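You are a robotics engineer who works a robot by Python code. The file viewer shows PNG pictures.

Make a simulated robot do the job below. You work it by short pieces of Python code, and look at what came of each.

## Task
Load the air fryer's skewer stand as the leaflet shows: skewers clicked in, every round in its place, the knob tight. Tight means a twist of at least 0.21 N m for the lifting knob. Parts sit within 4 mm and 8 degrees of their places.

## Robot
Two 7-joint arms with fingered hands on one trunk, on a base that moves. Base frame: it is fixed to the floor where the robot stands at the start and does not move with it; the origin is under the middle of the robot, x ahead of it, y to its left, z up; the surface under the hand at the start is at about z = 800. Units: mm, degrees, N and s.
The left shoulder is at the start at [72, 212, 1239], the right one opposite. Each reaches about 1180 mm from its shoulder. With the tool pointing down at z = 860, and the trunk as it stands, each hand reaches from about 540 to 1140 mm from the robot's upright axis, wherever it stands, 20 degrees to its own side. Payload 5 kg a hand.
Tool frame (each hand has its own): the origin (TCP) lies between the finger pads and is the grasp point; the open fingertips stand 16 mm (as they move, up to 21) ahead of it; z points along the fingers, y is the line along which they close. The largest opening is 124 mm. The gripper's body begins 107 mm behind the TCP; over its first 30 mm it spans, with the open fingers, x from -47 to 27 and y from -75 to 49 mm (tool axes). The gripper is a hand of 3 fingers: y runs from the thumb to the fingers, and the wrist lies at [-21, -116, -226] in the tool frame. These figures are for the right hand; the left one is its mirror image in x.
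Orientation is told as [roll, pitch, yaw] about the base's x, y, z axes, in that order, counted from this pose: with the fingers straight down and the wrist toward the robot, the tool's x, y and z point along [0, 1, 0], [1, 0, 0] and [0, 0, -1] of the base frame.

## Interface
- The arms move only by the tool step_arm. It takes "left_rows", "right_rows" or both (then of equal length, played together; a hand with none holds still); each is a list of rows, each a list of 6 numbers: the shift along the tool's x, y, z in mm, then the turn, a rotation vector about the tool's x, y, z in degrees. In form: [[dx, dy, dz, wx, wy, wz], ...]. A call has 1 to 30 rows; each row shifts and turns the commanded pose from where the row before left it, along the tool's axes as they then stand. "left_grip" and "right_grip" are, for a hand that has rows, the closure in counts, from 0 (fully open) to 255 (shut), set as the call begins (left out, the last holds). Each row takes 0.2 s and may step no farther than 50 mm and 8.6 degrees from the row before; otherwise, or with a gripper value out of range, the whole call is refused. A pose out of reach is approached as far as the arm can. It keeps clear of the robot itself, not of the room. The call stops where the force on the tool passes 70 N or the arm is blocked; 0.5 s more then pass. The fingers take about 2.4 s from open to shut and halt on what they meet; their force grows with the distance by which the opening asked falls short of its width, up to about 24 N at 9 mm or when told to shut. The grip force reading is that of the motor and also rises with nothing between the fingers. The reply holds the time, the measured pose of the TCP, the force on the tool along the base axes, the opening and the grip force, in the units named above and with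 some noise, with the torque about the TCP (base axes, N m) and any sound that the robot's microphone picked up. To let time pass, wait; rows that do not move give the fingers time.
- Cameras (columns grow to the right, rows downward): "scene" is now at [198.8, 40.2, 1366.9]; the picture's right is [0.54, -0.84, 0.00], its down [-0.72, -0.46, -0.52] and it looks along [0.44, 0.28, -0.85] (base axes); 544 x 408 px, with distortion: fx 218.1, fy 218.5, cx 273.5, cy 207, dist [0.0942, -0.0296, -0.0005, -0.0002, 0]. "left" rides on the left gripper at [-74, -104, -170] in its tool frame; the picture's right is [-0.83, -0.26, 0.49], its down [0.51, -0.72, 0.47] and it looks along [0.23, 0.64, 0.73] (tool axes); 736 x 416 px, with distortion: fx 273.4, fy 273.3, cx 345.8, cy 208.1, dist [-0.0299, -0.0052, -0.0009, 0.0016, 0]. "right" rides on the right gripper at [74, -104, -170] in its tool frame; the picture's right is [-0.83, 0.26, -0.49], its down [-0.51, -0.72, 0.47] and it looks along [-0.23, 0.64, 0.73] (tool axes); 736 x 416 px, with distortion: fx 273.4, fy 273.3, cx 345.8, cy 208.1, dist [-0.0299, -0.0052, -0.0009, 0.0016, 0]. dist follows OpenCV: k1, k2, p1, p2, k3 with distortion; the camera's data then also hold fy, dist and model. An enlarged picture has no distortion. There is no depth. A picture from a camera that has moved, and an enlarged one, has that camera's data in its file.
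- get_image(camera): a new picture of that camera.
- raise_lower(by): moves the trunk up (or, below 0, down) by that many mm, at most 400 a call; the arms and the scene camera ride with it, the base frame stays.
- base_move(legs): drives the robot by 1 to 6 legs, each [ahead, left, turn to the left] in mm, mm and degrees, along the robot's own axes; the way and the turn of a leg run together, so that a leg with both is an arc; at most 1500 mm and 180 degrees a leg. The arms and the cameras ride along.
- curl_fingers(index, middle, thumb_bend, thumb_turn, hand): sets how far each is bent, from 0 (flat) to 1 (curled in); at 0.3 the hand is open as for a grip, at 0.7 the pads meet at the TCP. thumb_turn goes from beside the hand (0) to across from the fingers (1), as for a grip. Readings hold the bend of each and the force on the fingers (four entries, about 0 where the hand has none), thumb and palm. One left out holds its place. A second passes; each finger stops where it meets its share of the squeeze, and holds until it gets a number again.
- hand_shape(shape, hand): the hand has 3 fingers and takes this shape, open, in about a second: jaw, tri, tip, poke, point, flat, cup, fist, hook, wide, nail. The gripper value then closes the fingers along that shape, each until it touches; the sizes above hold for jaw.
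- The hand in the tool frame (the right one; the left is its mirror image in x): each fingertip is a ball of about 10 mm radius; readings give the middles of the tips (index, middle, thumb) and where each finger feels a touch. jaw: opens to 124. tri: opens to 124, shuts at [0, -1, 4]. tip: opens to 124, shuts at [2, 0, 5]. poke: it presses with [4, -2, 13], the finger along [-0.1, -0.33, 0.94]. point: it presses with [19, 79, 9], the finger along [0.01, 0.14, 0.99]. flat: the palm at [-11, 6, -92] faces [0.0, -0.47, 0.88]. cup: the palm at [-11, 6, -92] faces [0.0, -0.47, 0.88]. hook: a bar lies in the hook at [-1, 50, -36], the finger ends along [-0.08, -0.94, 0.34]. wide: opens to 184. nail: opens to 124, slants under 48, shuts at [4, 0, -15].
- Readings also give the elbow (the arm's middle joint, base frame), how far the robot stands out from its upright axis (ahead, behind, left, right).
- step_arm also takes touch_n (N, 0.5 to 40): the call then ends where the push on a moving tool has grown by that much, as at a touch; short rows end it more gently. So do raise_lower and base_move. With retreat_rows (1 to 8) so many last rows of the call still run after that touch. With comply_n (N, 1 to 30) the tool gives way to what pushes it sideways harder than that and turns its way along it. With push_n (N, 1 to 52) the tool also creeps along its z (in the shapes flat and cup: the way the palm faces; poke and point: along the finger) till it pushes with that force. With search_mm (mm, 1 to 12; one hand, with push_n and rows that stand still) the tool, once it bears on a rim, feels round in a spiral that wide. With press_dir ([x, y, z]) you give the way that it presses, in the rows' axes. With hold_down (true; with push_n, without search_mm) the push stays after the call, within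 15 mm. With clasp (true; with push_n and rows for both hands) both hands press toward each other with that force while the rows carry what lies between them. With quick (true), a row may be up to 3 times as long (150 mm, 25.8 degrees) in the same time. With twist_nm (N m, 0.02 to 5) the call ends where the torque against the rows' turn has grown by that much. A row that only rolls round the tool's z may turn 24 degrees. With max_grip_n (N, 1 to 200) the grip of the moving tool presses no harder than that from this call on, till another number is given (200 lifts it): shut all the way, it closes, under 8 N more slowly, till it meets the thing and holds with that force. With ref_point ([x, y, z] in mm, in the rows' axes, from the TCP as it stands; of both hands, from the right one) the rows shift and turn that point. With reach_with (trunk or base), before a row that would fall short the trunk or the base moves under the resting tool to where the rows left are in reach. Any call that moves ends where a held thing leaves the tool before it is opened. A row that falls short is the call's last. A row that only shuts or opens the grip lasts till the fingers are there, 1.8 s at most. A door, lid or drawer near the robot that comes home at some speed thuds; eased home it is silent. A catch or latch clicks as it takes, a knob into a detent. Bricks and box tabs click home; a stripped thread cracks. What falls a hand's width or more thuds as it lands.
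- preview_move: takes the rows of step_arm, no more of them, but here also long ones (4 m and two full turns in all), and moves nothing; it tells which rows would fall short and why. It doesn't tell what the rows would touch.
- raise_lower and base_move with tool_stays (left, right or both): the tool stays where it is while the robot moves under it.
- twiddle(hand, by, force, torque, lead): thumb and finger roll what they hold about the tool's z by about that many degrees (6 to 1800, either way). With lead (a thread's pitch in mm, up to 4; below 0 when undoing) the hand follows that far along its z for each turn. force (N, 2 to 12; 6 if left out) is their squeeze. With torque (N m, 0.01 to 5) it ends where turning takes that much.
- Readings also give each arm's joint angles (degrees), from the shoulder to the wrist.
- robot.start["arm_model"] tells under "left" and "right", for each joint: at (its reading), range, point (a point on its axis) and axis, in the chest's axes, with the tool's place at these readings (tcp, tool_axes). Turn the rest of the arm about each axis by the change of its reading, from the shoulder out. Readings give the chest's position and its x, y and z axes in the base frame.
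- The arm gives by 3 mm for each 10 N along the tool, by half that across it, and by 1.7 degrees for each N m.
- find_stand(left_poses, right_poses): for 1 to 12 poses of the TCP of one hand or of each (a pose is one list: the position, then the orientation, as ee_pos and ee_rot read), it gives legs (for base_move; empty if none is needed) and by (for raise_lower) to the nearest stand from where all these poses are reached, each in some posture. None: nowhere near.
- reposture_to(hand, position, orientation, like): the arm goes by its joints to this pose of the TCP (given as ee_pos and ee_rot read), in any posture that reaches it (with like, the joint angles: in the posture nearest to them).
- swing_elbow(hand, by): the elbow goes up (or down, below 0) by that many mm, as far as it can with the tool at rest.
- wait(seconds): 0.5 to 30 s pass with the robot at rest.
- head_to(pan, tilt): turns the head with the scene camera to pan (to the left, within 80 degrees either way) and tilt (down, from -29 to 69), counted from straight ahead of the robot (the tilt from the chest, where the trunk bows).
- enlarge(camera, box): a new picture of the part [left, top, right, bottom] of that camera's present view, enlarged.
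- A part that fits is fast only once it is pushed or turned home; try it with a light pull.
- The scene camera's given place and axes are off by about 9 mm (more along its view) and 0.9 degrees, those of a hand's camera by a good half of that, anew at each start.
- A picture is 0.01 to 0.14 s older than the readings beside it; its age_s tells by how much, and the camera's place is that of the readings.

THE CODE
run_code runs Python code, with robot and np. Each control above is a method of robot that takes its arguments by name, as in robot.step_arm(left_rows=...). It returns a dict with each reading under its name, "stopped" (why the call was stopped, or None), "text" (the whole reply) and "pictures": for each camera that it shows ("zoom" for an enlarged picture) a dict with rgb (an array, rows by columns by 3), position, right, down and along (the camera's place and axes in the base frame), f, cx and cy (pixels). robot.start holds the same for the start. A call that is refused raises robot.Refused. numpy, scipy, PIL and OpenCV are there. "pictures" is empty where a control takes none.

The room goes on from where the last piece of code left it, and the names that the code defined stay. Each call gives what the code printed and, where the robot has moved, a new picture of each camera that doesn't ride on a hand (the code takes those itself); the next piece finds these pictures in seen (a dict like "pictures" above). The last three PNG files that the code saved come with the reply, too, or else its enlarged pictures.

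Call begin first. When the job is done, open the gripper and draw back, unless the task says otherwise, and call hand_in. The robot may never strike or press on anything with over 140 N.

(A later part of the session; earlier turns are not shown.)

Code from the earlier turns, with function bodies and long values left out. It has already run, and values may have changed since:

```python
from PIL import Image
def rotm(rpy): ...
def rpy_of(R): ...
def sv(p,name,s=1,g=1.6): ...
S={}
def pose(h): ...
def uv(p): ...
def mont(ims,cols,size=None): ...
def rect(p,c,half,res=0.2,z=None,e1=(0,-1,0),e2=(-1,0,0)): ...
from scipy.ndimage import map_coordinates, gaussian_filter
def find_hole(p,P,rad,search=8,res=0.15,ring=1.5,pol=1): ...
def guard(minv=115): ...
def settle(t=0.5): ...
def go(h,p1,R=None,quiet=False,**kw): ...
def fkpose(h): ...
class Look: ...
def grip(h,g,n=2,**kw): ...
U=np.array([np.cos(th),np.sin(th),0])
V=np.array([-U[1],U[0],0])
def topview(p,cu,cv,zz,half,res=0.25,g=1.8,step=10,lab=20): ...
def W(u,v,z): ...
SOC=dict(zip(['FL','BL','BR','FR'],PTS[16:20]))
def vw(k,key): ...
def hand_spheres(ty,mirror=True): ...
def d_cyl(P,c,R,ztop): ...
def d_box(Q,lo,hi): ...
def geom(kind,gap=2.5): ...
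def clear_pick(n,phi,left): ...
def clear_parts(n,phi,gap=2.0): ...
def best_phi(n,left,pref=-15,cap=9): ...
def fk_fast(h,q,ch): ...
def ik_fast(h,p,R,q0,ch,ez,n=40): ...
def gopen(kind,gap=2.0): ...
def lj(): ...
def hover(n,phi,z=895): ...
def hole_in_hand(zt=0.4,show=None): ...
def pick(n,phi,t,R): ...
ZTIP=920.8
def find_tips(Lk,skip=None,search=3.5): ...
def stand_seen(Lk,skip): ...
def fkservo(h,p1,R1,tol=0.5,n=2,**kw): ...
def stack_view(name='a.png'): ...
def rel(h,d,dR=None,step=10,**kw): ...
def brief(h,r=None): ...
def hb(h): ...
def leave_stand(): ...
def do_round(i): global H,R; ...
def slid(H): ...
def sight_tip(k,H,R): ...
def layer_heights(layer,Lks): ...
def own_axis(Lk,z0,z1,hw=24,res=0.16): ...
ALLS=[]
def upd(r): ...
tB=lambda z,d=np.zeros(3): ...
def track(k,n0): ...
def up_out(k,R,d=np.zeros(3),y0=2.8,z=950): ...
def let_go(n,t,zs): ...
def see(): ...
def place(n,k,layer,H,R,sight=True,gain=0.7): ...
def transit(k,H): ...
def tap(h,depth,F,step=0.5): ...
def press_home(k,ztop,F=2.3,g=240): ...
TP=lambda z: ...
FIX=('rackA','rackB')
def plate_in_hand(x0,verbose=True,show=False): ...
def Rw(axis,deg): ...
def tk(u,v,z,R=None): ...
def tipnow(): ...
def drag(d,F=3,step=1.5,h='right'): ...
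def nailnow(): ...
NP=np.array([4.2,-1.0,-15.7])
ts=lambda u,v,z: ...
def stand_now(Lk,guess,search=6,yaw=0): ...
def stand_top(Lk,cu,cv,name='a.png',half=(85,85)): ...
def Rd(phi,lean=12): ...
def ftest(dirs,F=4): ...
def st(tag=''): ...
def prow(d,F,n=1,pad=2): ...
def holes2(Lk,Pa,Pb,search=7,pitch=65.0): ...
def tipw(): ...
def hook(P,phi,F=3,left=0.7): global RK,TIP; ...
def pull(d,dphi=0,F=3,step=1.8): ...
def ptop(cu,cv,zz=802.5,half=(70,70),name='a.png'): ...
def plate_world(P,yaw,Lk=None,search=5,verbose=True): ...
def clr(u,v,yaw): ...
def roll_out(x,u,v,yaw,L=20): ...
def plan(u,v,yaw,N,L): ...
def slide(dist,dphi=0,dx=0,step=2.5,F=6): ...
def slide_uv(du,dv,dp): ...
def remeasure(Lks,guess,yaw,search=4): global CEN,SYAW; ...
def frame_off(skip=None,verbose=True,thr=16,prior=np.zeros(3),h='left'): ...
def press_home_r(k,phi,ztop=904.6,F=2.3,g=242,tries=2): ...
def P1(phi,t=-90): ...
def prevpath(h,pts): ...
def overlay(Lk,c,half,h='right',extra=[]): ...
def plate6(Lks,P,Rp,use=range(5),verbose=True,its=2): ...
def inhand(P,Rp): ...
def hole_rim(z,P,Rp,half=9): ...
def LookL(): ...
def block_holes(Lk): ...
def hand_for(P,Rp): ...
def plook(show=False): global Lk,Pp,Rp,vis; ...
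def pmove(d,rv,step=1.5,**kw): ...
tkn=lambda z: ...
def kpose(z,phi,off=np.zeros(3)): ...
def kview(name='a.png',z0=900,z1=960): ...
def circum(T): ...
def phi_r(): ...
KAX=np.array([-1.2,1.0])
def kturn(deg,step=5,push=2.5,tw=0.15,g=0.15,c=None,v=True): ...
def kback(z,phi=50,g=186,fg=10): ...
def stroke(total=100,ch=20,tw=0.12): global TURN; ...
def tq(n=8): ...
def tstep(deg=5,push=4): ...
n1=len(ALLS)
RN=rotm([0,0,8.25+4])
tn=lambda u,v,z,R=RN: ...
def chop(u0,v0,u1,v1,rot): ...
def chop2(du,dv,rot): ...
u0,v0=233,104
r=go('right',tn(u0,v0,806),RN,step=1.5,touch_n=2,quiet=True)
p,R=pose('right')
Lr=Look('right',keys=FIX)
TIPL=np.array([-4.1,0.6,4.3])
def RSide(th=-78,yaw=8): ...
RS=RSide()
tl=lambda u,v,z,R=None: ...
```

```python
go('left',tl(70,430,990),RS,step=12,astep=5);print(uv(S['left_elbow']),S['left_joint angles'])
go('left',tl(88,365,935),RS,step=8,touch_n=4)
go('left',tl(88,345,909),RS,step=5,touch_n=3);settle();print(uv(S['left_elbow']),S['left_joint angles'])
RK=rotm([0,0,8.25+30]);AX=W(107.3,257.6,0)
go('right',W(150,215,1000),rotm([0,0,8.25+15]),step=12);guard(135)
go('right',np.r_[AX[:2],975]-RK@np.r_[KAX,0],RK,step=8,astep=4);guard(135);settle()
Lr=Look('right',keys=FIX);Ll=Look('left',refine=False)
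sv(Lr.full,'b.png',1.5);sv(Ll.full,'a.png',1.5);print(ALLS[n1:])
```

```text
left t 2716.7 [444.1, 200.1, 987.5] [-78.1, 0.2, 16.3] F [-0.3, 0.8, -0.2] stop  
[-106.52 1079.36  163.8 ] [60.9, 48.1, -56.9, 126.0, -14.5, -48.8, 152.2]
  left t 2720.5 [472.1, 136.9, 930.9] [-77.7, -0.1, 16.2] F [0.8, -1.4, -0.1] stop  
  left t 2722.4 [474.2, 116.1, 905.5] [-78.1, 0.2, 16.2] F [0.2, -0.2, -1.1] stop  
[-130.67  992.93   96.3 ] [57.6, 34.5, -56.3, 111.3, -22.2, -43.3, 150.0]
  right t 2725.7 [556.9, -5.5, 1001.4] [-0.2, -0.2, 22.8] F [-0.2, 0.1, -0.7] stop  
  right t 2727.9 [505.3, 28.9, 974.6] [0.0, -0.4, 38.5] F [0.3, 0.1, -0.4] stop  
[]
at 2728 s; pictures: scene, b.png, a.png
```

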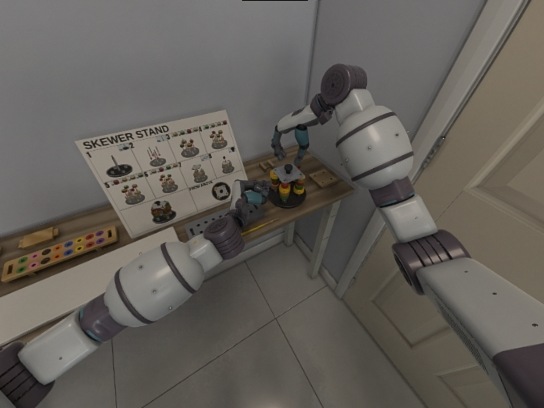

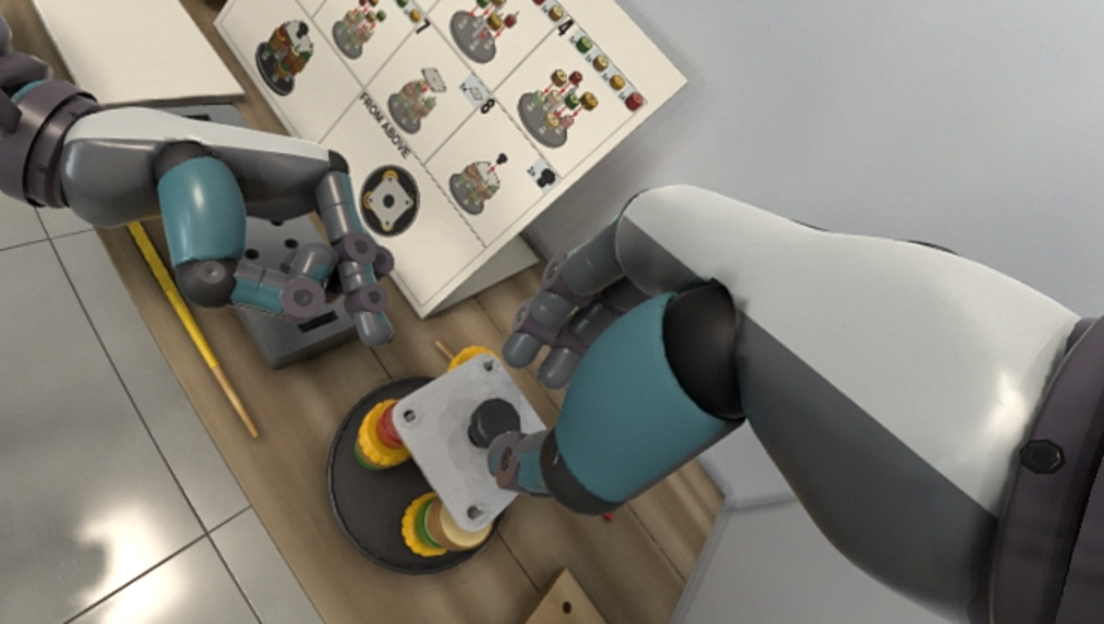

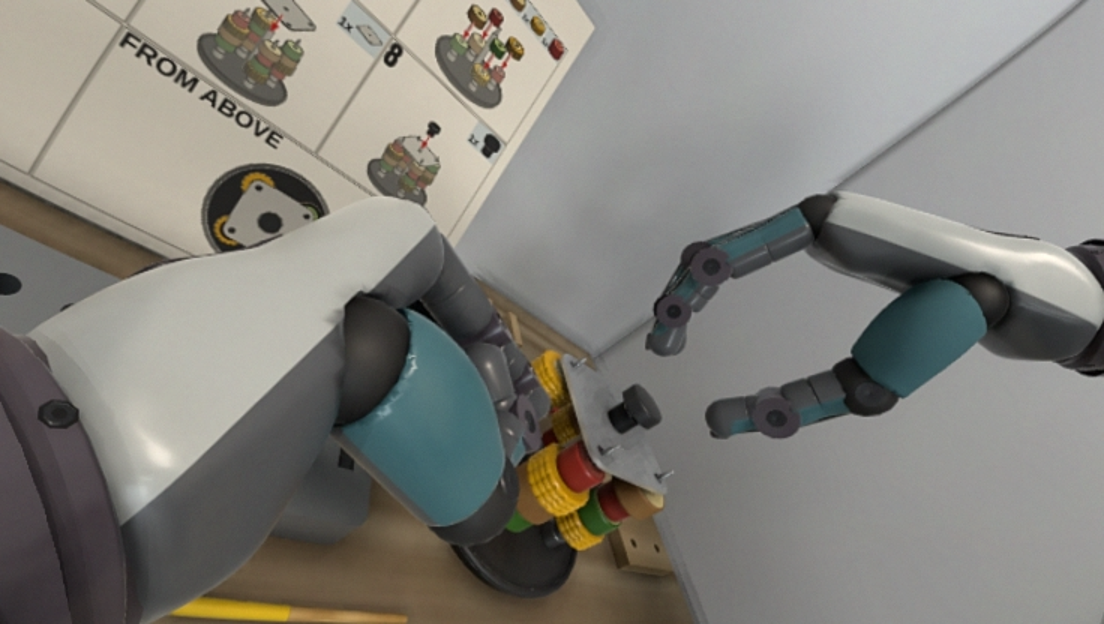

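```python
go('right',np.r_[AX[:2],947]-RK@np.r_[KAX,0],RK,step=4,touch_n=3,quiet=True)
go('right',np.r_[AX[:2],934.3]-RK@np.r_[KAX,0],RK,step=2,touch_n=3)
settle();hb('right');T0,F0,sd=tq(10);print('base',T0.round(3),F0.round(2))
go('left',tl(87,325,909),RS,step=4,touch_n=2,quiet=True)
go('left',tl(87,316,909),RS,step=2,touch_n=2);settle();pf,Rf=fkpose('left');print('left tip',uv(pf+Rf@TIPL));hb('left')
def pstate(name='a.png',keys=('FL','FR'),big=True):
    Lk=Look('right',refine=False);T=find_tips(Lk);out={};ims=[]
    for k in SOC:
        c=np.r_[SOC[k][:2],908.7]
        if k not in keys: continue
        z=Lk.at(c,16);u_,v_=uv(c)[:2]
        ims.append(topview(z,u_,v_,908.7,9,res=0.04,g=1.3,step=2,lab=4))
        X,r_,q,w=find_hole(z,c,3.5,search=4,res=0.08,ring=1.3)
        out[k]=(uv(X)[:2],uv(T[k][0])[:2]);print(' ',k,'hole',uv(X)[:2].round(2),'r %.2f q %.2f'%(r_,q),'tip',uv(T[k][0])[:2].round(2),round(float(T[k][1])),'hole-tip',(uv(X)-uv(T[k][0]))[:2].round(2))
    if 'FL' in out and 'FR' in out:
        a=lambda d:np.degrees(np.arctan2(-d[0],d[1]))
        print('  plate yaw %.2f tips yaw %.2f'%(a(out['FL'][0]-out['FR'][0]),a(out['FL'][1]-out['FR'][1])))
    if big:
        z=Lk.at([W(60,215,908),W(110,325,908)],14);ims.append(topview(z,90,275,908.7,63,res=0.28,g=1.3))
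    Image.fromarray(mont(ims,3)).save(name);return out
o=pstate();print(ALLS[n1:])
```

```text
right t 2731.9 [506.7, 27.9, 933.9] [-0.1, 0.1, 38.4] F [0.2, -0.2, 0.1] stop  
  w 32.6 ff 0.1 f [0.0, 0.0, 0.1] touch None
base [-0.01  0.01  0.  ] [0.   0.33 0.04]
  left t 2738.3 [476.8, 88.3, 904.3] [-77.9, -0.5, 16.2] F [-0.3, 0.4, -0.3] stop  
left tip [ 86.31 316.36 109.94]
  w 0.0 ff 0.1 f [0.1, 0.0, 0.1] touch None
  FL hole [ 77.6  289.94] r 3.65 q 0.63 tip [ 75.01 288.53] 20 hole-tip [2.58 1.4 ]
  FR hole [ 76.14 224.15] r 3.61 q 0.71 tip [ 75.34 223.2 ] 13 hole-tip [0.8  0.95]
  plate yaw -1.27 tips yaw 0.29
[]
at 2739 s; pictures: scene, a.png
```

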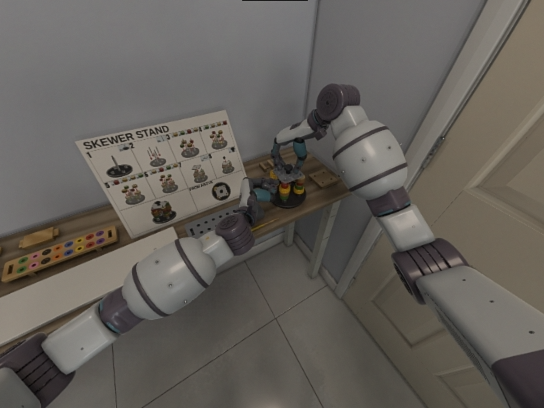

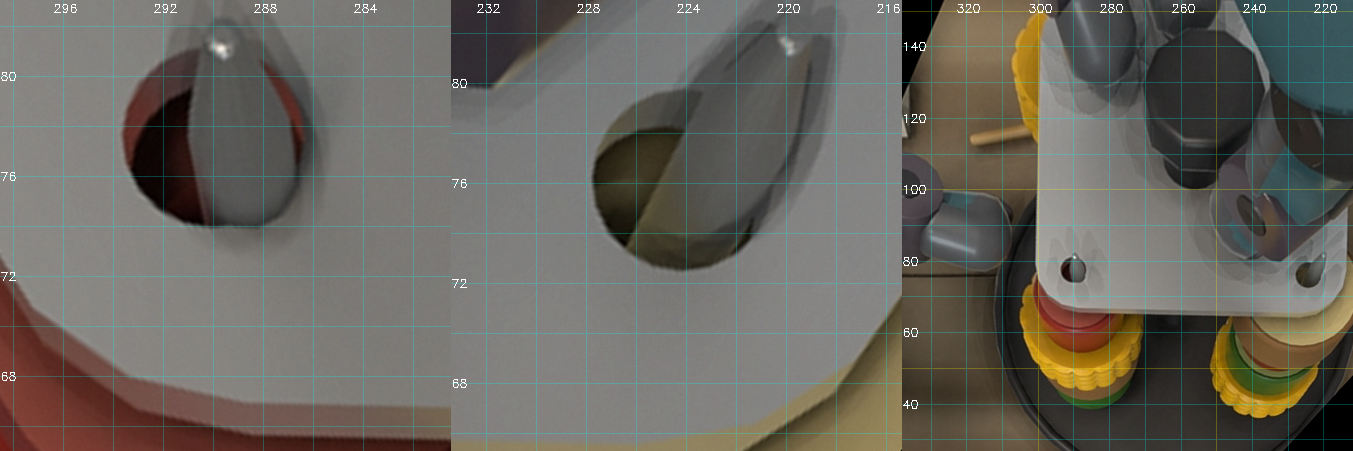

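```python
grip('right',255,n=6,max_grip_n=200);settle(1.0);hb('right');print(S['right_mean force'])
settle();FL0=np.array(S['left_mean force']);print('left base',FL0)
def lpush(d,n=None,**kw):
    R=pose('left')[1];n=n or max(1,int(np.ceil(abs(d)/0.5)));row=[float(x) for x in R.T@(-V*d/n)]+[0,0,0]
    return upd(robot.step_arm(left_rows=[row]*n+([[0]*6]*0),**kw))
r=lpush(10,touch_n=1.3);settle();pf,Rf=fkpose('left');print(r['stopped'],'left tip',uv(pf+Rf@TIPL),S['left_mean force'],S['right_mean force']);hb('left');print(S['left_fingertips'])
o=pstate();print(ALLS[n1:])
```

```text
w 19.3 ff 24.3 f [8.6, 13.1, 22.3] touch [[8.3, 11.2, 4.3], [-9.5, 11.6, 5.1], [-0.4, -14.7, 4.3]]
[-1.23, 0.02, 0.08]
left base [-0.27  0.09  0.01]
stopped in row 13 (left hand): the force on the tool changed by as much as was asked; the commanded pose now lies on the row's line, as far along as the tool got left tip [ 86.32 310.51 110.31] [-0.09, 0.05, -0.19] [-0.38, -0.35, -0.08]
  w 0.0 ff 0.0 f [0.0, 0.0, 0.0] touch None
[[-4.1, 0.6, 4.3], [12.6, -4.7, -57.0], [-8.4, -5.2, -50.4]]
  FL hole [ 76.54 289.81] r 3.63 q 0.64 tip [ 73.95 288.45] 18 hole-tip [2.58 1.37]
  FR hole [ 75.15 224.4 ] r 3.58 q 0.71 tip [ 74.32 223.43] 15 hole-tip [0.82 0.97]
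  plate yaw -1.21 tips yaw 0.33
[]
at 2746 s; pictures: scene, a.png
```

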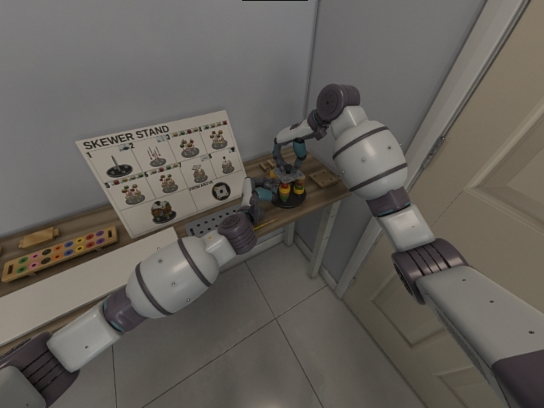

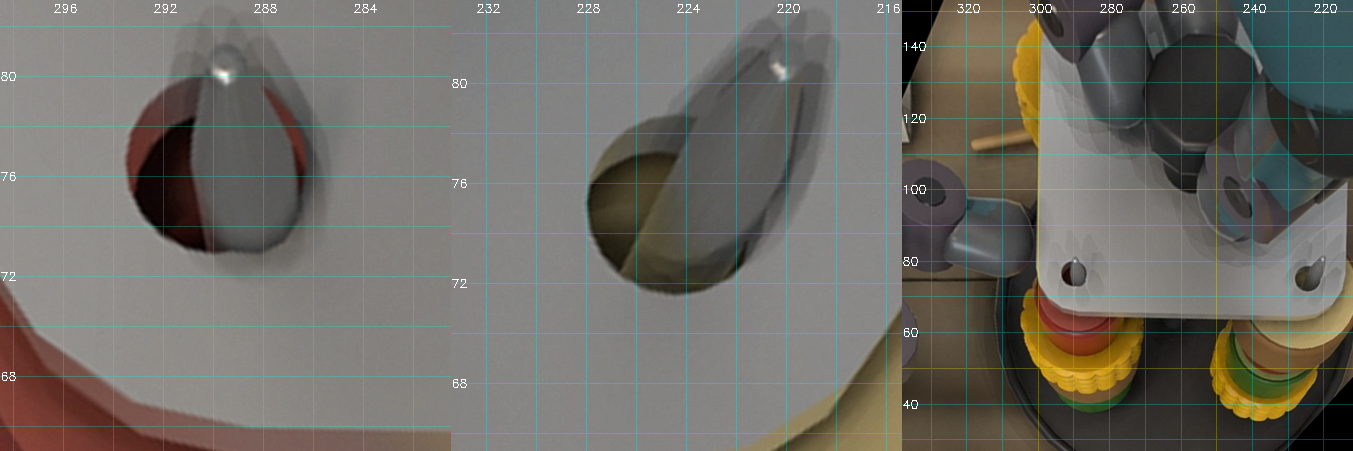

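```python
def lstate():
    settle();pf,Rf=fkpose('left');F=np.array(S['left_mean force']);Fr=np.array(S['right_mean force'])
    print('  left tip',uv(pf+Rf@TIPL),'F(U,V,z)',np.round([F@U,F@V,F[2]],2),'touch',S['last'].get('left_touch'),'| right F',np.round([Fr@U,Fr@V,Fr[2]],2),'Tz',S['right_wrist_torque'][2],ALLS[n1:]);return F@V
for i in range(8):
    lpush(0.6,n=1);f=lstate()
    if f>2.7 or ALLS[n1:]: break
o=pstate()
```

```text
left tip [ 86.32 310.49 110.13] F(U,V,z) [ 0.39  0.25 -0.73] touch None | right F [-0.07 -0.77 -0.19] Tz 0.05 []
  left tip [ 86.32 310.49 110.13] F(U,V,z) [ 0.    0.1  -0.22] touch None | right F [-0.16 -0.76  0.16] Tz 0.06 []
  left tip [ 86.25 310.91 110.32] F(U,V,z) [-0.39  2.96 -0.26] touch [[-8.0, 5.1, 15.1], None, None] | right F [-0.2  -1.47 -0.01] Tz 0.07 []
  FL hole [ 76.15 290.15] r 3.61 q 0.68 tip [ 73.68 288.81] 19 hole-tip [2.47 1.34]
  FR hole [ 74.84 224.89] r 3.57 q 0.71 tip [ 74.   223.96] 15 hole-tip [0.84 0.93]
  plate yaw -1.15 tips yaw 0.28
at 2748 s; pictures: scene, a.png
```

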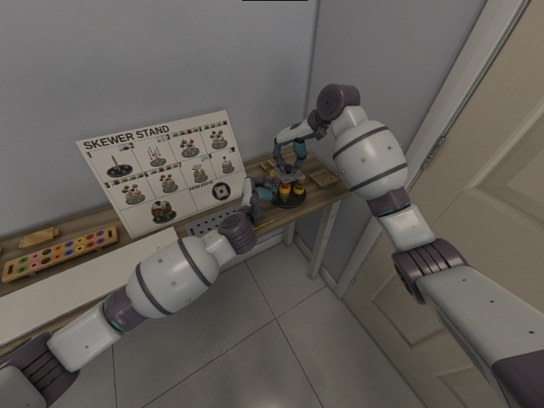

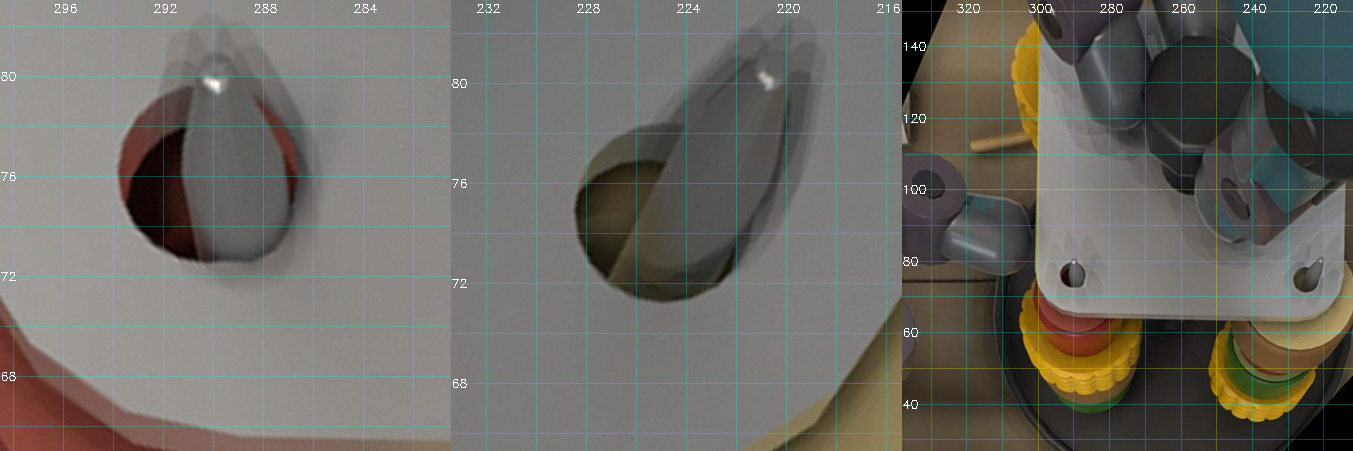

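```python
import io,contextlib
def prel(name='a.png'):
    with contextlib.redirect_stdout(io.StringIO()): o=pstate(name)
    a=lambda d:np.degrees(np.arctan2(-d[0],d[1]))
    y=a(o['FL'][0]-o['FR'][0]);yt=a(o['FL'][1]-o['FR'][1])
    print('    plate-tips %.2f (tips %.2f)'%(y-yt,yt),'FL',(o['FL'][0]-o['FL'][1]).round(2),'FR',(o['FR'][0]-o['FR'][1]).round(2),'FLtip',o['FL'][1].round(1));return y-yt
for i in range(8):
    lpush(0.4,n=1);f=lstate();y=prel()
    if f>5.5 or ALLS[n1:] or y>0.2: break
```

```text
left tip [ 86.69 311.35 110.22] F(U,V,z) [-0.42  4.78 -0.27] touch [[-8.2, 4.8, 14.7], None, None] | right F [-0.04 -1.46  0.19] Tz -0.01 []
    plate-tips -1.51 (tips 0.35) FL [2.56 1.27] FR [0.84 0.89] FLtip [ 73.6 288.7]
  left tip [ 86.71 310.47 109.28] F(U,V,z) [ 0.55  3.99 -0.3 ] touch [[-7.3, 6.5, 14.3], None, None] | right F [-0.62 -1.48  0.19] Tz 0.07 []
    plate-tips -1.44 (tips 0.21) FL [2.5  1.32] FR [0.86 0.93] FLtip [ 73.7 288.7]
  left tip [ 86.   309.73 109.79] F(U,V,z) [-0.41  5.02 -1.06] touch [[-7.1, 5.3, 14.2], None, None] | right F [-0.39 -1.8   0.24] Tz 0.08 []
    plate-tips -1.40 (tips 0.28) FL [2.49 1.32] FR [0.89 0.91] FLtip [ 73.7 288.7]
  left tip [ 85.91 311.61 108.97] F(U,V,z) [-1.35  8.02 -0.07] touch [[-7.5, 5.7, 14.7], None, None] | right F [ 0.11 -2.23  0.41] Tz 0.09 []
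    plate-tips -4.59 (tips 3.47) FL [2.54 1.3 ] FR [-2.95  6.38] FLtip [ 73.1 290.2]
at 2753 s; pictures: scene, a.png
```

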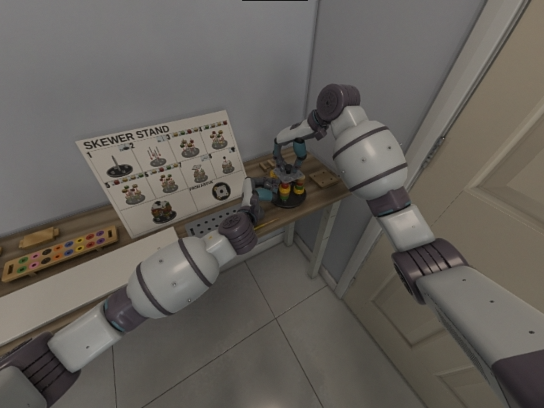

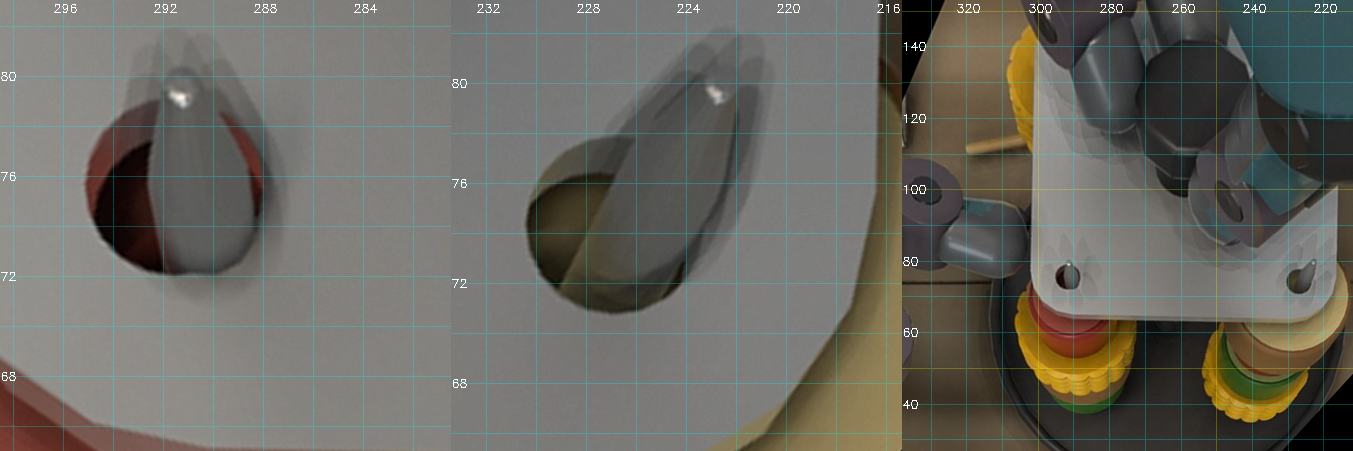

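```python
def prel(name='a.png'):
    Lk=Look('right',refine=False);o={};ims=[]
    for k in ('FL','FR'):
        c=np.r_[SOC[k][:2],908.7];z=Lk.at(c,16);u_,v_=uv(c)[:2]
        ims.append(topview(z,u_,v_,908.7,9,res=0.04,g=1.3,step=2,lab=4))
        X,r_,q,w=find_hole(z,c,3.5,search=4,res=0.08,ring=1.3)
        ct=np.r_[X[:2],ZTIP]-1.2*U;res=0.08;half=5.5
        g=rect(z,ct,half,res).astype(np.float32).min(2)
        dog=gaussian_filter(g,0.35/res)-gaussian_filter(g,0.9/res);m=int(2/res);sub=dog[m:-m,m:-m]
        y,x=np.unravel_index(sub.argmax(),sub.shape);Xt=ct+[-((y+m)*res-half),-((x+m)*res-half),0]
        o[k]=(uv(X)[:2],uv(Xt)[:2])
    Image.fromarray(mont(ims,2)).save(name)
    a=lambda d:np.degrees(np.arctan2(-d[0],d[1]))
    y=a(o['FL'][0]-o['FR'][0]);yt=a(o['FL'][1]-o['FR'][1])
    print('    plate-tips %.2f (tips %.2f)'%(y-yt,yt),'FL',(o['FL'][0]-o['FL'][1]).round(2),'FR',(o['FR'][0]-o['FR'][1]).round(2),'FLtip',o['FL'][1].round(1));return y-yt
for i in range(8):
    lpush(-0.5,n=1);f=lstate()
    if f<2.5: break
y=prel()
def tstep(deg,push=4,n=3):
    r=kturn(deg,step=2.5,push=push,tw=None,v=False,g=0.05)
    T=[S['right_wrist_torque']]
    kw=dict(push_n=push) if push else {}
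    for i in range(n):
        r2=upd(robot.step_arm(right_rows=[[0]*6],**kw));T.append(r2['right_wrist_torque'])
    T=np.mean(T,0)-T0;F=np.array(S['left_mean force']);Fr=np.array(S['right_mean force'])
    print('phi %.1f'%phi_r(),'Tz %.3f'%T[2],'Fr',np.round([Fr@U,Fr@V,Fr[2]],1),'Fleft %.1f'%(F@V),'w',S['right_grip_width'],'z',S['right_ee_pos'][2],ALLS[n1:])
    return T[2]
for i in range(9):
    t=tstep(-1.0,n=1);y=prel()
    if y>-0.1 or ALLS[n1:] or t<-0.33: break
```

```text
left tip [ 87.66 312.03 108.77] F(U,V,z) [ 1.59  7.59 -0.62] touch [[-7.8, 5.8, 15.4], None, None] | right F [-0.28 -3.33 -0.13] Tz 0.06 []
  left tip [ 86.29 309.77 108.63] F(U,V,z) [-0.03  2.85  0.71] touch [[-7.4, -5.3, 12.0], None, None] | right F [ 0.24 -1.84  0.28] Tz 0.03 []
  left tip [ 86.49 308.31 110.15] F(U,V,z) [0.56 2.37 1.06] touch [[-6.6, -5.0, 12.2], None, None] | right F [-0.09 -2.53  0.  ] Tz 0.07 []
    plate-tips -1.41 (tips 0.45) FL [2.46 1.29] FR [0.85 0.8 ] FLtip [ 75.  288.1]
phi 31.2 Tz 0.029 Fr [ 0.5 -2.4  3.9] Fleft 2.9 w 19.5 z 933.9 []
    plate-tips -1.47 (tips 0.49) FL [2.54 1.28] FR [0.86 0.88] FLtip [ 75.1 288.7]
phi 32.4 Tz -0.006 Fr [ 0.6 -2.   4.2] Fleft 0.6 w 19.5 z 933.9 []
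    plate-tips -1.49 (tips 0.39) FL [2.55 1.36] FR [0.86 0.88] FLtip [ 74.  287.9]
phi 33.1 Tz -0.006 Fr [ 1.5 -2.3  4.2] Fleft 3.5 w 18.8 z 934.1 []
    plate-tips -1.42 (tips 0.41) FL [2.55 1.36] FR [0.94 0.87] FLtip [ 74.3 288. ]
phi 34.0 Tz -0.026 Fr [ 0.8 -1.2  3.6] Fleft 2.8 w 19.6 z 933.8 []
    plate-tips -1.34 (tips 0.37) FL [2.46 1.29] FR [0.94 0.87] FLtip [ 74.1 287.7]
phi 35.0 Tz -0.111 Fr [-2.7 -0.8  4.3] Fleft 3.5 w 19.6 z 933.9 []
    plate-tips -1.28 (tips 0.46) FL [2.46 1.29] FR [1.01 0.78] FLtip [ 74.4 287.7]
phi 35.9 Tz -0.181 Fr [-2.9 -0.3  3.7] Fleft 1.0 w 19.1 z 934.0 []
    plate-tips -1.20 (tips 0.25) FL [2.38 1.3 ] FR [1.01 0.78] FLtip [ 74.7 287.1]
phi 36.9 Tz -0.226 Fr [-2.1 -0.4  4. ] Fleft 1.7 w 19.1 z 934.0 []
    plate-tips -1.20 (tips 0.46) FL [2.37 1.23] FR [1.01 0.78] FLtip [ 74.5 287.9]
phi 38.0 Tz -0.201 Fr [-2.6 -0.4  3.5] Fleft 2.7 w 19.0 z 934.0 []
    plate-tips -1.21 (tips 0.49) FL [2.38 1.3 ] FR [1.01 0.78] FLtip [ 74. 288.]
phi 38.6 Tz -0.176 Fr [-2.3 -0.8  4.2] Fleft 2.8 w 19.0 z 934.4 []
    plate-tips -1.06 (tips 0.48) FL [2.29 1.24] FR [1.09 0.76] FLtip [ 74.8 288.3]
at 2772 s; pictures: scene, a.png
```

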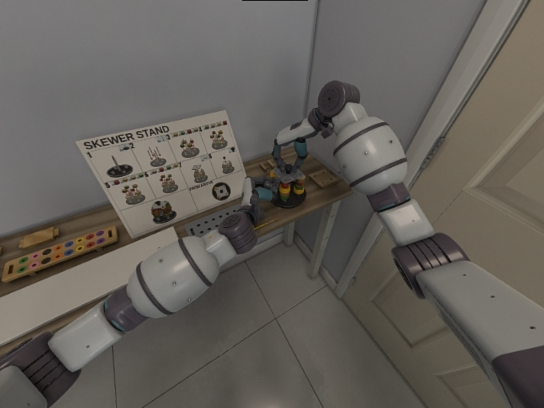

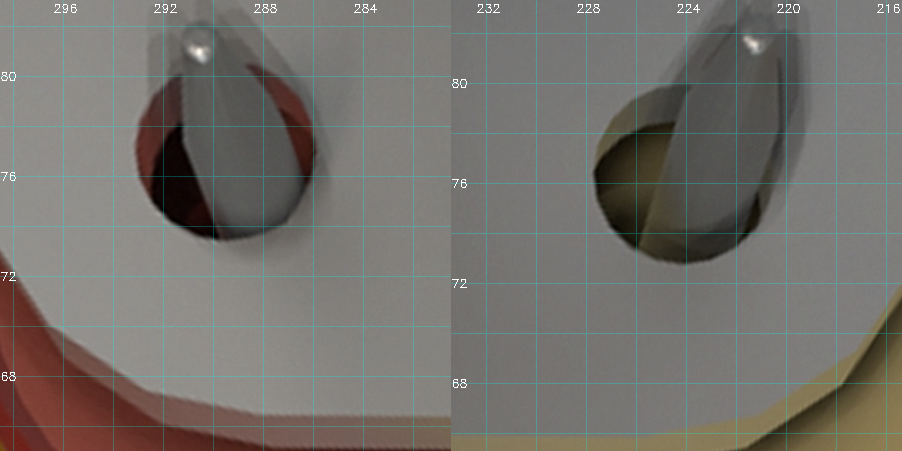

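```python
def lset(lo,hi,n=6):
    for i in range(n):
        F=np.array(S['left_mean force'])@V
        if lo<=F<=hi: break
        lpush(0.3 if F<lo else -0.3,n=1);settle()
    return lstate()
lset(4.3,6.5);y=prel()
for i in range(10):
    if y>0.0 or ALLS[n1:]: break
    t=tstep(-1.0,n=0);y=prel()
    if y<0.0 and np.array(S['left_mean force'])@V<3.5: lset(4.0,6.5,n=3)
print(S['left_fingertips'])
```

```text
left tip [ 87.35 309.54 110.43] F(U,V,z) [0.23 4.28 1.18] touch [[-6.8, 2.0, 14.2], None, None] | right F [-2.7  -0.58  3.29] Tz -0.05 []
    plate-tips -1.00 (tips 0.48) FL [2.29 1.24] FR [1.16 0.67] FLtip [ 74.5 287.8]
phi 39.9 Tz -0.061 Fr [-2.9  0.7  3.8] Fleft 1.5 w 18.5 z 934.5 []
    plate-tips -1.14 (tips 0.55) FL [2.38 1.3 ] FR [1.09 0.76] FLtip [ 74.6 288. ]
  left tip [ 87.29 309.96 110.61] F(U,V,z) [-0.36  6.56  1.08] touch [[-7.7, 5.2, 14.9], None, None] | right F [-2.69 -1.06  4.42] Tz -0.05 []
phi 41.0 Tz -0.121 Fr [-0.9  0.3  4.2] Fleft 4.7 w 18.5 z 934.5 []
    plate-tips -1.06 (tips 0.52) FL [2.29 1.24] FR [1.09 0.76] FLtip [ 73.9 287.2]
phi 41.8 Tz -0.111 Fr [-1.  -0.3  4.3] Fleft 6.0 w 18.5 z 934.6 []
    plate-tips -0.92 (tips 0.65) FL [2.21 1.25] FR [1.17 0.75] FLtip [ 74.  287.4]
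phi 42.9 Tz -0.151 Fr [-2.3 -0.5  4.6] Fleft 4.7 w 19.0 z 934.4 []
    plate-tips -0.78 (tips 0.62) FL [2.12 1.18] FR [1.24 0.66] FLtip [ 75.1 287.7]
phi 43.6 Tz -0.141 Fr [-0.9  0.3  4.8] Fleft 2.7 w 19.1 z 934.4 []
    plate-tips -0.85 (tips 0.84) FL [2.2  1.17] FR [1.24 0.66] FLtip [ 74.1 287.3]
  left tip [ 85.81 308.21 109.98] F(U,V,z) [-1.88  4.9   1.93] touch [[-7.3, 2.7, 13.8], None, None] | right F [-1.84 -0.59  3.24] Tz -0.16 []
phi 44.6 Tz -0.171 Fr [-1.2 -0.1  3.5] Fleft 5.9 w 19.1 z 934.4 []
    plate-tips -0.86 (tips 0.73) FL [2.21 1.25] FR [1.24 0.66] FLtip [ 74.6 286.2]
phi 46.0 Tz -0.211 Fr [-1.5 -0.1  3.4] Fleft 6.2 w 19.1 z 934.5 []
    plate-tips -0.78 (tips 0.76) FL [2.12 1.18] FR [1.24 0.66] FLtip [ 74.  286.8]
phi 47.0 Tz -0.181 Fr [-2.1 -0.6  4.4] Fleft 6.1 w 19.1 z 934.4 []
    plate-tips -0.71 (tips 0.80) FL [2.12 1.18] FR [1.31 0.65] FLtip [ 73.8 285.9]
phi 47.8 Tz -0.171 Fr [-1.4  0.9  4.1] Fleft 4.1 w 19.1 z 934.4 []
    plate-tips -0.71 (tips 0.75) FL [2.12 1.18] FR [1.31 0.65] FLtip [ 74.3 286.2]
phi 49.1 Tz -0.181 Fr [-2.5 -1.3  4.3] Fleft 5.6 w 19.1 z 934.4 []
    plate-tips -0.56 (tips 0.91) FL [2.03 1.11] FR [1.39 0.64] FLtip [ 73.9 286.7]
[[-4.3, 3.0, 3.9], [12.6, -4.7, -57.0], [-8.2, -3.5, -50.5]]
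at 2794 s; pictures: scene, a.png
```

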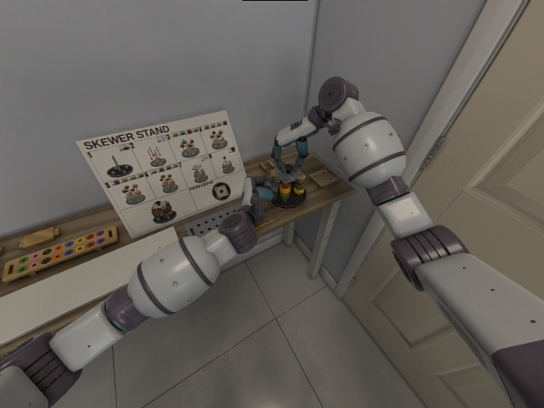

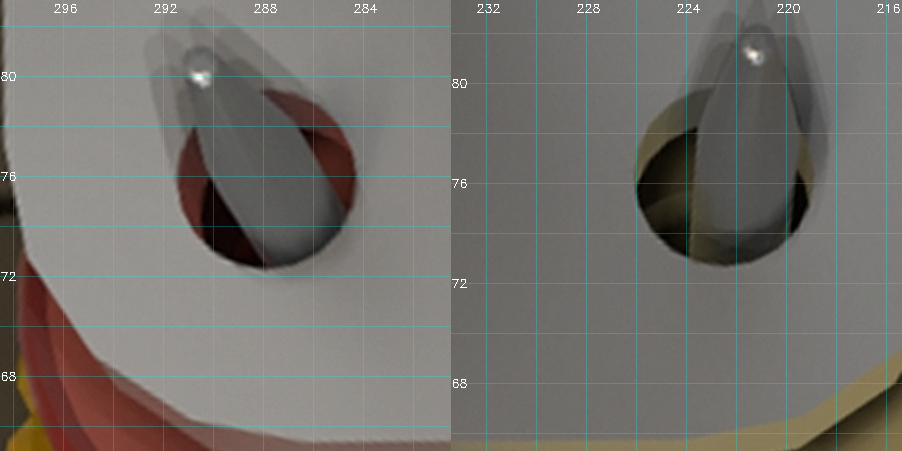

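```python
lset(3.0,5.0,n=3)
for i in range(7):
    t=tstep(-2.0,n=0);y=prel()
    if y>0.7 or ALLS[n1:] or phi_r()>62: break
    F=np.array(S['left_mean force'])@V
    if F<2.5 or F>5.5: lset(3.0,5.0,n=3)
print(uv(S['right_elbow']))
```

```text
left tip [ 86.37 307.27 110.45] F(U,V,z) [0.32 2.79 1.71] touch [[-6.9, 5.9, 14.0], None, None] | right F [-2.41 -0.97  5.03] Tz -0.17 []
phi 51.0 Tz -0.171 Fr [-2.  -0.4  4.8] Fleft 3.8 w 19.1 z 934.4 []
    plate-tips -0.71 (tips 0.95) FL [2.13 1.26] FR [1.33 0.73] FLtip [ 74.  286.8]
phi 53.1 Tz -0.121 Fr [-0.6 -0.5  4. ] Fleft 3.8 w 19.1 z 934.5 []
    plate-tips -0.49 (tips 0.93) FL [1.96 1.2 ] FR [1.41 0.72] FLtip [ 74.3 287.2]
phi 55.0 Tz -0.181 Fr [-2.7 -0.5  4. ] Fleft 3.7 w 19.1 z 934.5 []
    plate-tips -0.50 (tips 0.98) FL [1.96 1.2 ] FR [1.39 0.64] FLtip [ 74.6 287.3]
phi 57.0 Tz -0.141 Fr [-2.5 -0.6  4.1] Fleft 3.3 w 19.1 z 934.4 []
    plate-tips -0.49 (tips 0.94) FL [1.96 1.2 ] FR [1.41 0.72] FLtip [ 74.7 286.7]
phi 59.0 Tz -0.131 Fr [-2.1 -0.2  4.2] Fleft 4.0 w 19.1 z 933.7 []
    plate-tips -0.35 (tips 0.80) FL [1.88 1.21] FR [1.48 0.71] FLtip [ 73.6 286.1]
phi 61.0 Tz -0.131 Fr [-0.3  0.4  2.7] Fleft 3.5 w 19.1 z 933.8 []
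    plate-tips -0.50 (tips 0.85) FL [1.97 1.28] FR [1.41 0.72] FLtip [ 74.4 286.5]
phi 62.8 Tz -0.101 Fr [-1.1 -0.6  4.2] Fleft 4.1 w 19.1 z 933.8 []
    plate-tips -1.99 (tips 2.47) FL [ 3.88 -3.93] FR [1.42 0.8 ] FLtip [ 71.9 292.6]
[-336.03  198.98  185.8 ]
at 2804 s; pictures: scene, a.png
```

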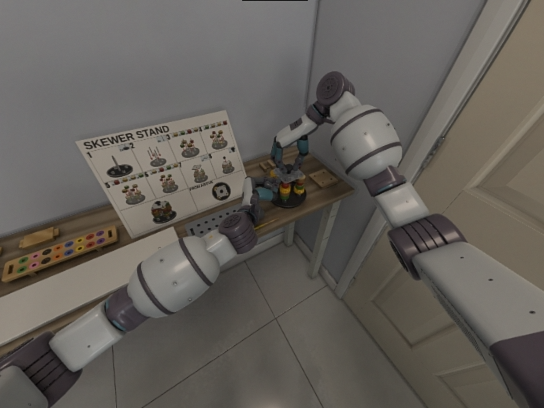

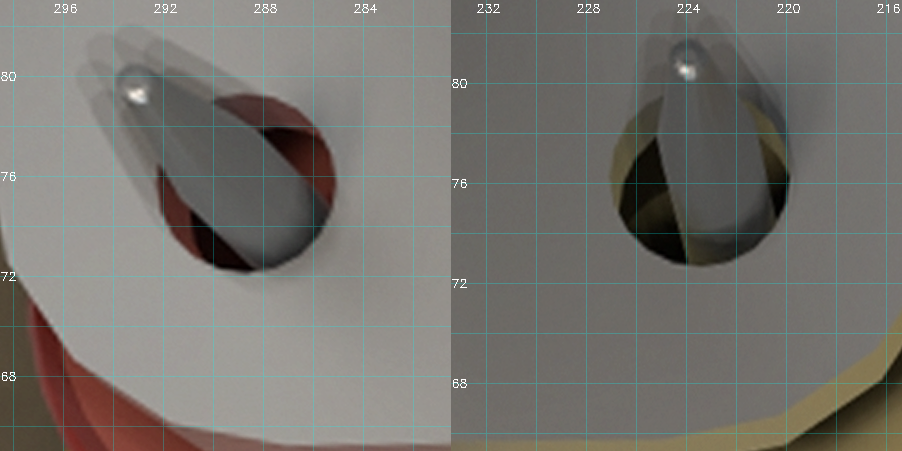

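```python
lset(5.0,7.5,n=6)
t=tstep(14,n=0);y=prel('a.png')
if y>-0.9 and not ALLS[n1:]:
    lset(5.0,7.5,n=3)
    t=tstep(14,n=1);y=prel('b.png')
```

```text
left tip [ 87.64 308.14 110.56] F(U,V,z) [-0.76  6.77  2.36] touch [[-7.1, 2.6, 15.3], None, None] | right F [ 0.79 -2.08  3.46] Tz -0.06 []
phi 49.5 Tz 0.179 Fr [-0.7  0.5  3.8] Fleft 2.1 w 19.0 z 933.6 []
    plate-tips -0.72 (tips 1.08) FL [2.12 1.18] FR [1.31 0.65] FLtip [ 73.6 286.7]
  left tip [ 90.56 307.59 109.34] F(U,V,z) [0.21 2.82 0.25] touch [[-7.0, -8.1, 11.3], None, None] | right F [ 2.89 -1.73  3.86] Tz 0.2 []
phi 35.8 Tz 0.204 Fr [ 1.2 -1.2  3.9] Fleft 3.0 w 18.5 z 934.3 []
    plate-tips -0.79 (tips 0.98) FL [2.18 1.01] FR [1.29 0.49] FLtip [ 74.8 287.4]
at 2818 s; pictures: scene, a.png, b.png
```

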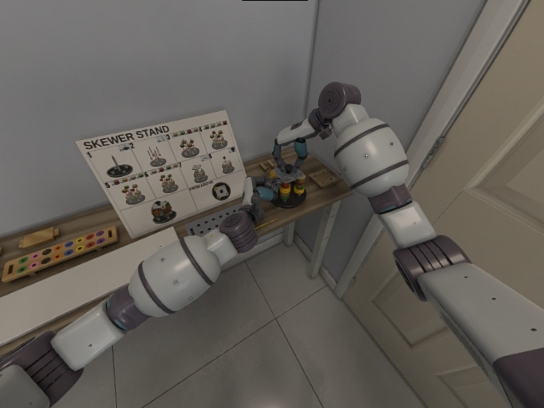

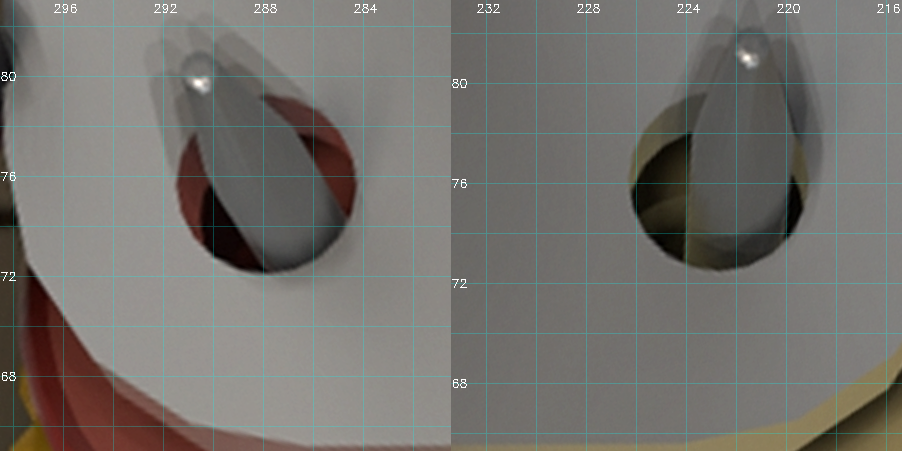

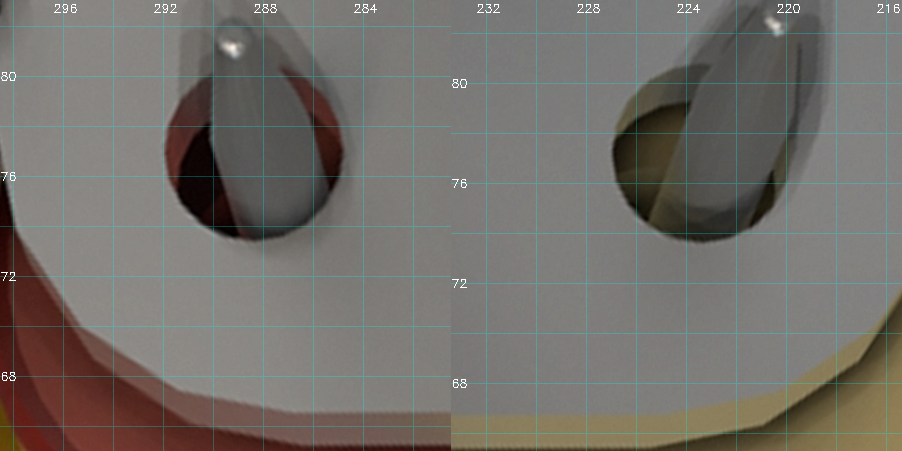

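```python
lset(4.5,7.5,n=4)
t=tstep(12,n=1);y=prel('a.png')
if y>-1.15 and not ALLS[n1:] and t<0.29:
    lset(4.5,7.5,n=3)
    t=tstep(10,n=3);y=prel('b.png')
hb('right')
```

```text
left tip [ 89.64 307.08 108.2 ] F(U,V,z) [0.75 3.61 1.7 ] touch [[-6.8, -8.3, 10.6], None, None] | right F [ 1.24 -0.9   4.34] Tz 0.25 []
phi 23.8 Tz 0.274 Fr [ 4.4 -1.6  4.2] Fleft 4.3 w 18.9 z 935.2 []
    plate-tips -0.78 (tips 0.89) FL [2.13 0.69] FR [1.26 0.25] FLtip [ 75.2 287.4]
  left tip [ 90.73 307.07 108.89] F(U,V,z) [0.44 4.16 0.37] touch [[-6.8, -8.2, 9.7], None, None] | right F [ 3.73 -1.97  4.39] Tz 0.24 []
phi 14.1 Tz 0.327 Fr [ 1.1 -1.4  4.1] Fleft 5.1 w 18.0 z 935.4 []
    plate-tips -3.26 (tips 3.33) FL [2.12 0.61] FR [-1.77  3.93] FLtip [ 74.7 287.5]
  w 18.0 ff 24.0 f [13.6, 15.7, 20.5] touch [[7.4, 11.5, 4.9], [-10.0, 13.3, 5.3], [0.3, -14.5, 4.2]]
at 2827 s; pictures: scene, a.png, b.png
```

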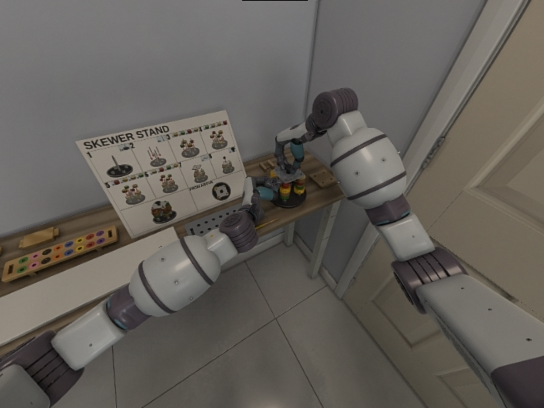

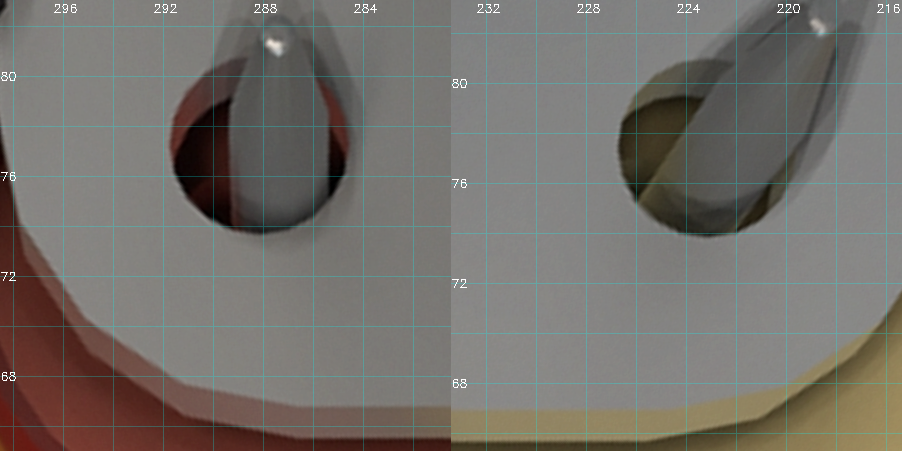

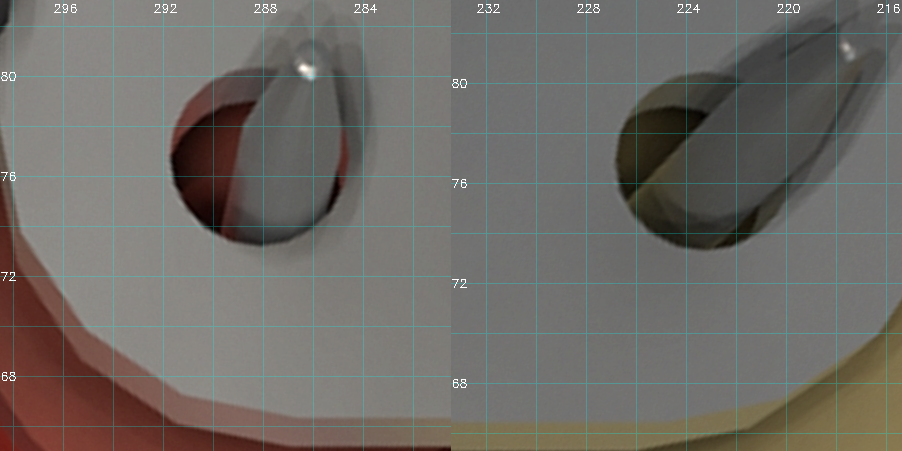

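```python
upd(robot.step_arm(right_rows=[[0,0,-0.5,0,0,-1.5],[0,0,-0.4,0,0,0]],ref_point=[float(KAX[0]),float(KAX[1]),0.]))
print(S['right_wrist_torque'])
grip('right',184,n=5);hb('right')
lpush(-6,n=4);rel('left',V*40,step=8,quiet=True)
rel('right',[0,0,50],step=6)
R=rotm([0,0,8.25+4]);go('right',W(205,195,990),R,step=10);guard(135)
settle();print(ALLS[n1:])
Lr=Look('right',keys=FIX,verbose=True);print(uv(Lr.full['position']))
remeasure([Lr],W(107,256.5,800),0.8,search=4)
ims=[]
for k in ('BL','BR','FL','FR'):
    c=np.r_[SOC[k][:2],908.7];z=Lr.at(c,14);u_,v_=uv(c)[:2];ims.append(topview(z,u_,v_,908.7,9,res=0.04,g=1.5,step=2,lab=4))
Image.fromarray(mont(ims,2)).save('a.png');sv(Lr.full,'b.png',1.5)
```

```text
[0.06, -0.06, 0.27]
  w 35.6 ff 0.0 f [0.1, 0.0, 0.0] touch None
  right t 2835.2 [506.8, 26.9, 983.6] [-0.3, -0.1, 22.9] F [0.3, 0.4, 0.1] stop  
  right t 2838.0 [612.3, -17.2, 989.3] [0.2, 0.1, 12.6] F [-0.2, 1.1, 0.8] stop  
[]
right no landmarks
[101.41 264.72 359.16]
{'BL': ([141.2, 288.9], 40), 'BR': ([142.2, 224.3], 24)}
stand [109.11 256.12] yaw 0.76 res [-0.03  0.2   0.03 -0.2 ]
Traceback (most recent call last):
  File "code254", line 12, in <module>
    c=np.r_[SOC[k][:2],908.7];z=Lr.at(c,14);u_,v_=uv(c)[:2];ims.append(topview(z,u_,v_,908.7,9,res=0.04,g=1.5,step=2,lab=4))
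                                ~~~~~^^^^^^
  File "code32", line 38, in at
    def at(s,P,half): return s.fix(zoom_at(s.cam,P,half,s.full))
                                   ~~~~~~~^^^^^^^^^^^^^^^^^^^^^
  File "code22", line 11, in zoom_at
    z=zoom(cam,box); z['cam']=cam; return z
  File "code4", line 3, in zoom
    def zoom(cam,box): return robot.enlarge(camera=cam,box=[int(b) for b in box])['pictures']['zoom']
                              ~~~~~~~~~~~~~^^^^^^^^^^^^^^^^^^^^^^^^^^^^^^^^^^^^^^
Refused: 429 is not a number from 0 to 416
at 2838 s; pictures: scene, 5509_zoom.png, 5510_zoom.png, 5511_zoom.png
```

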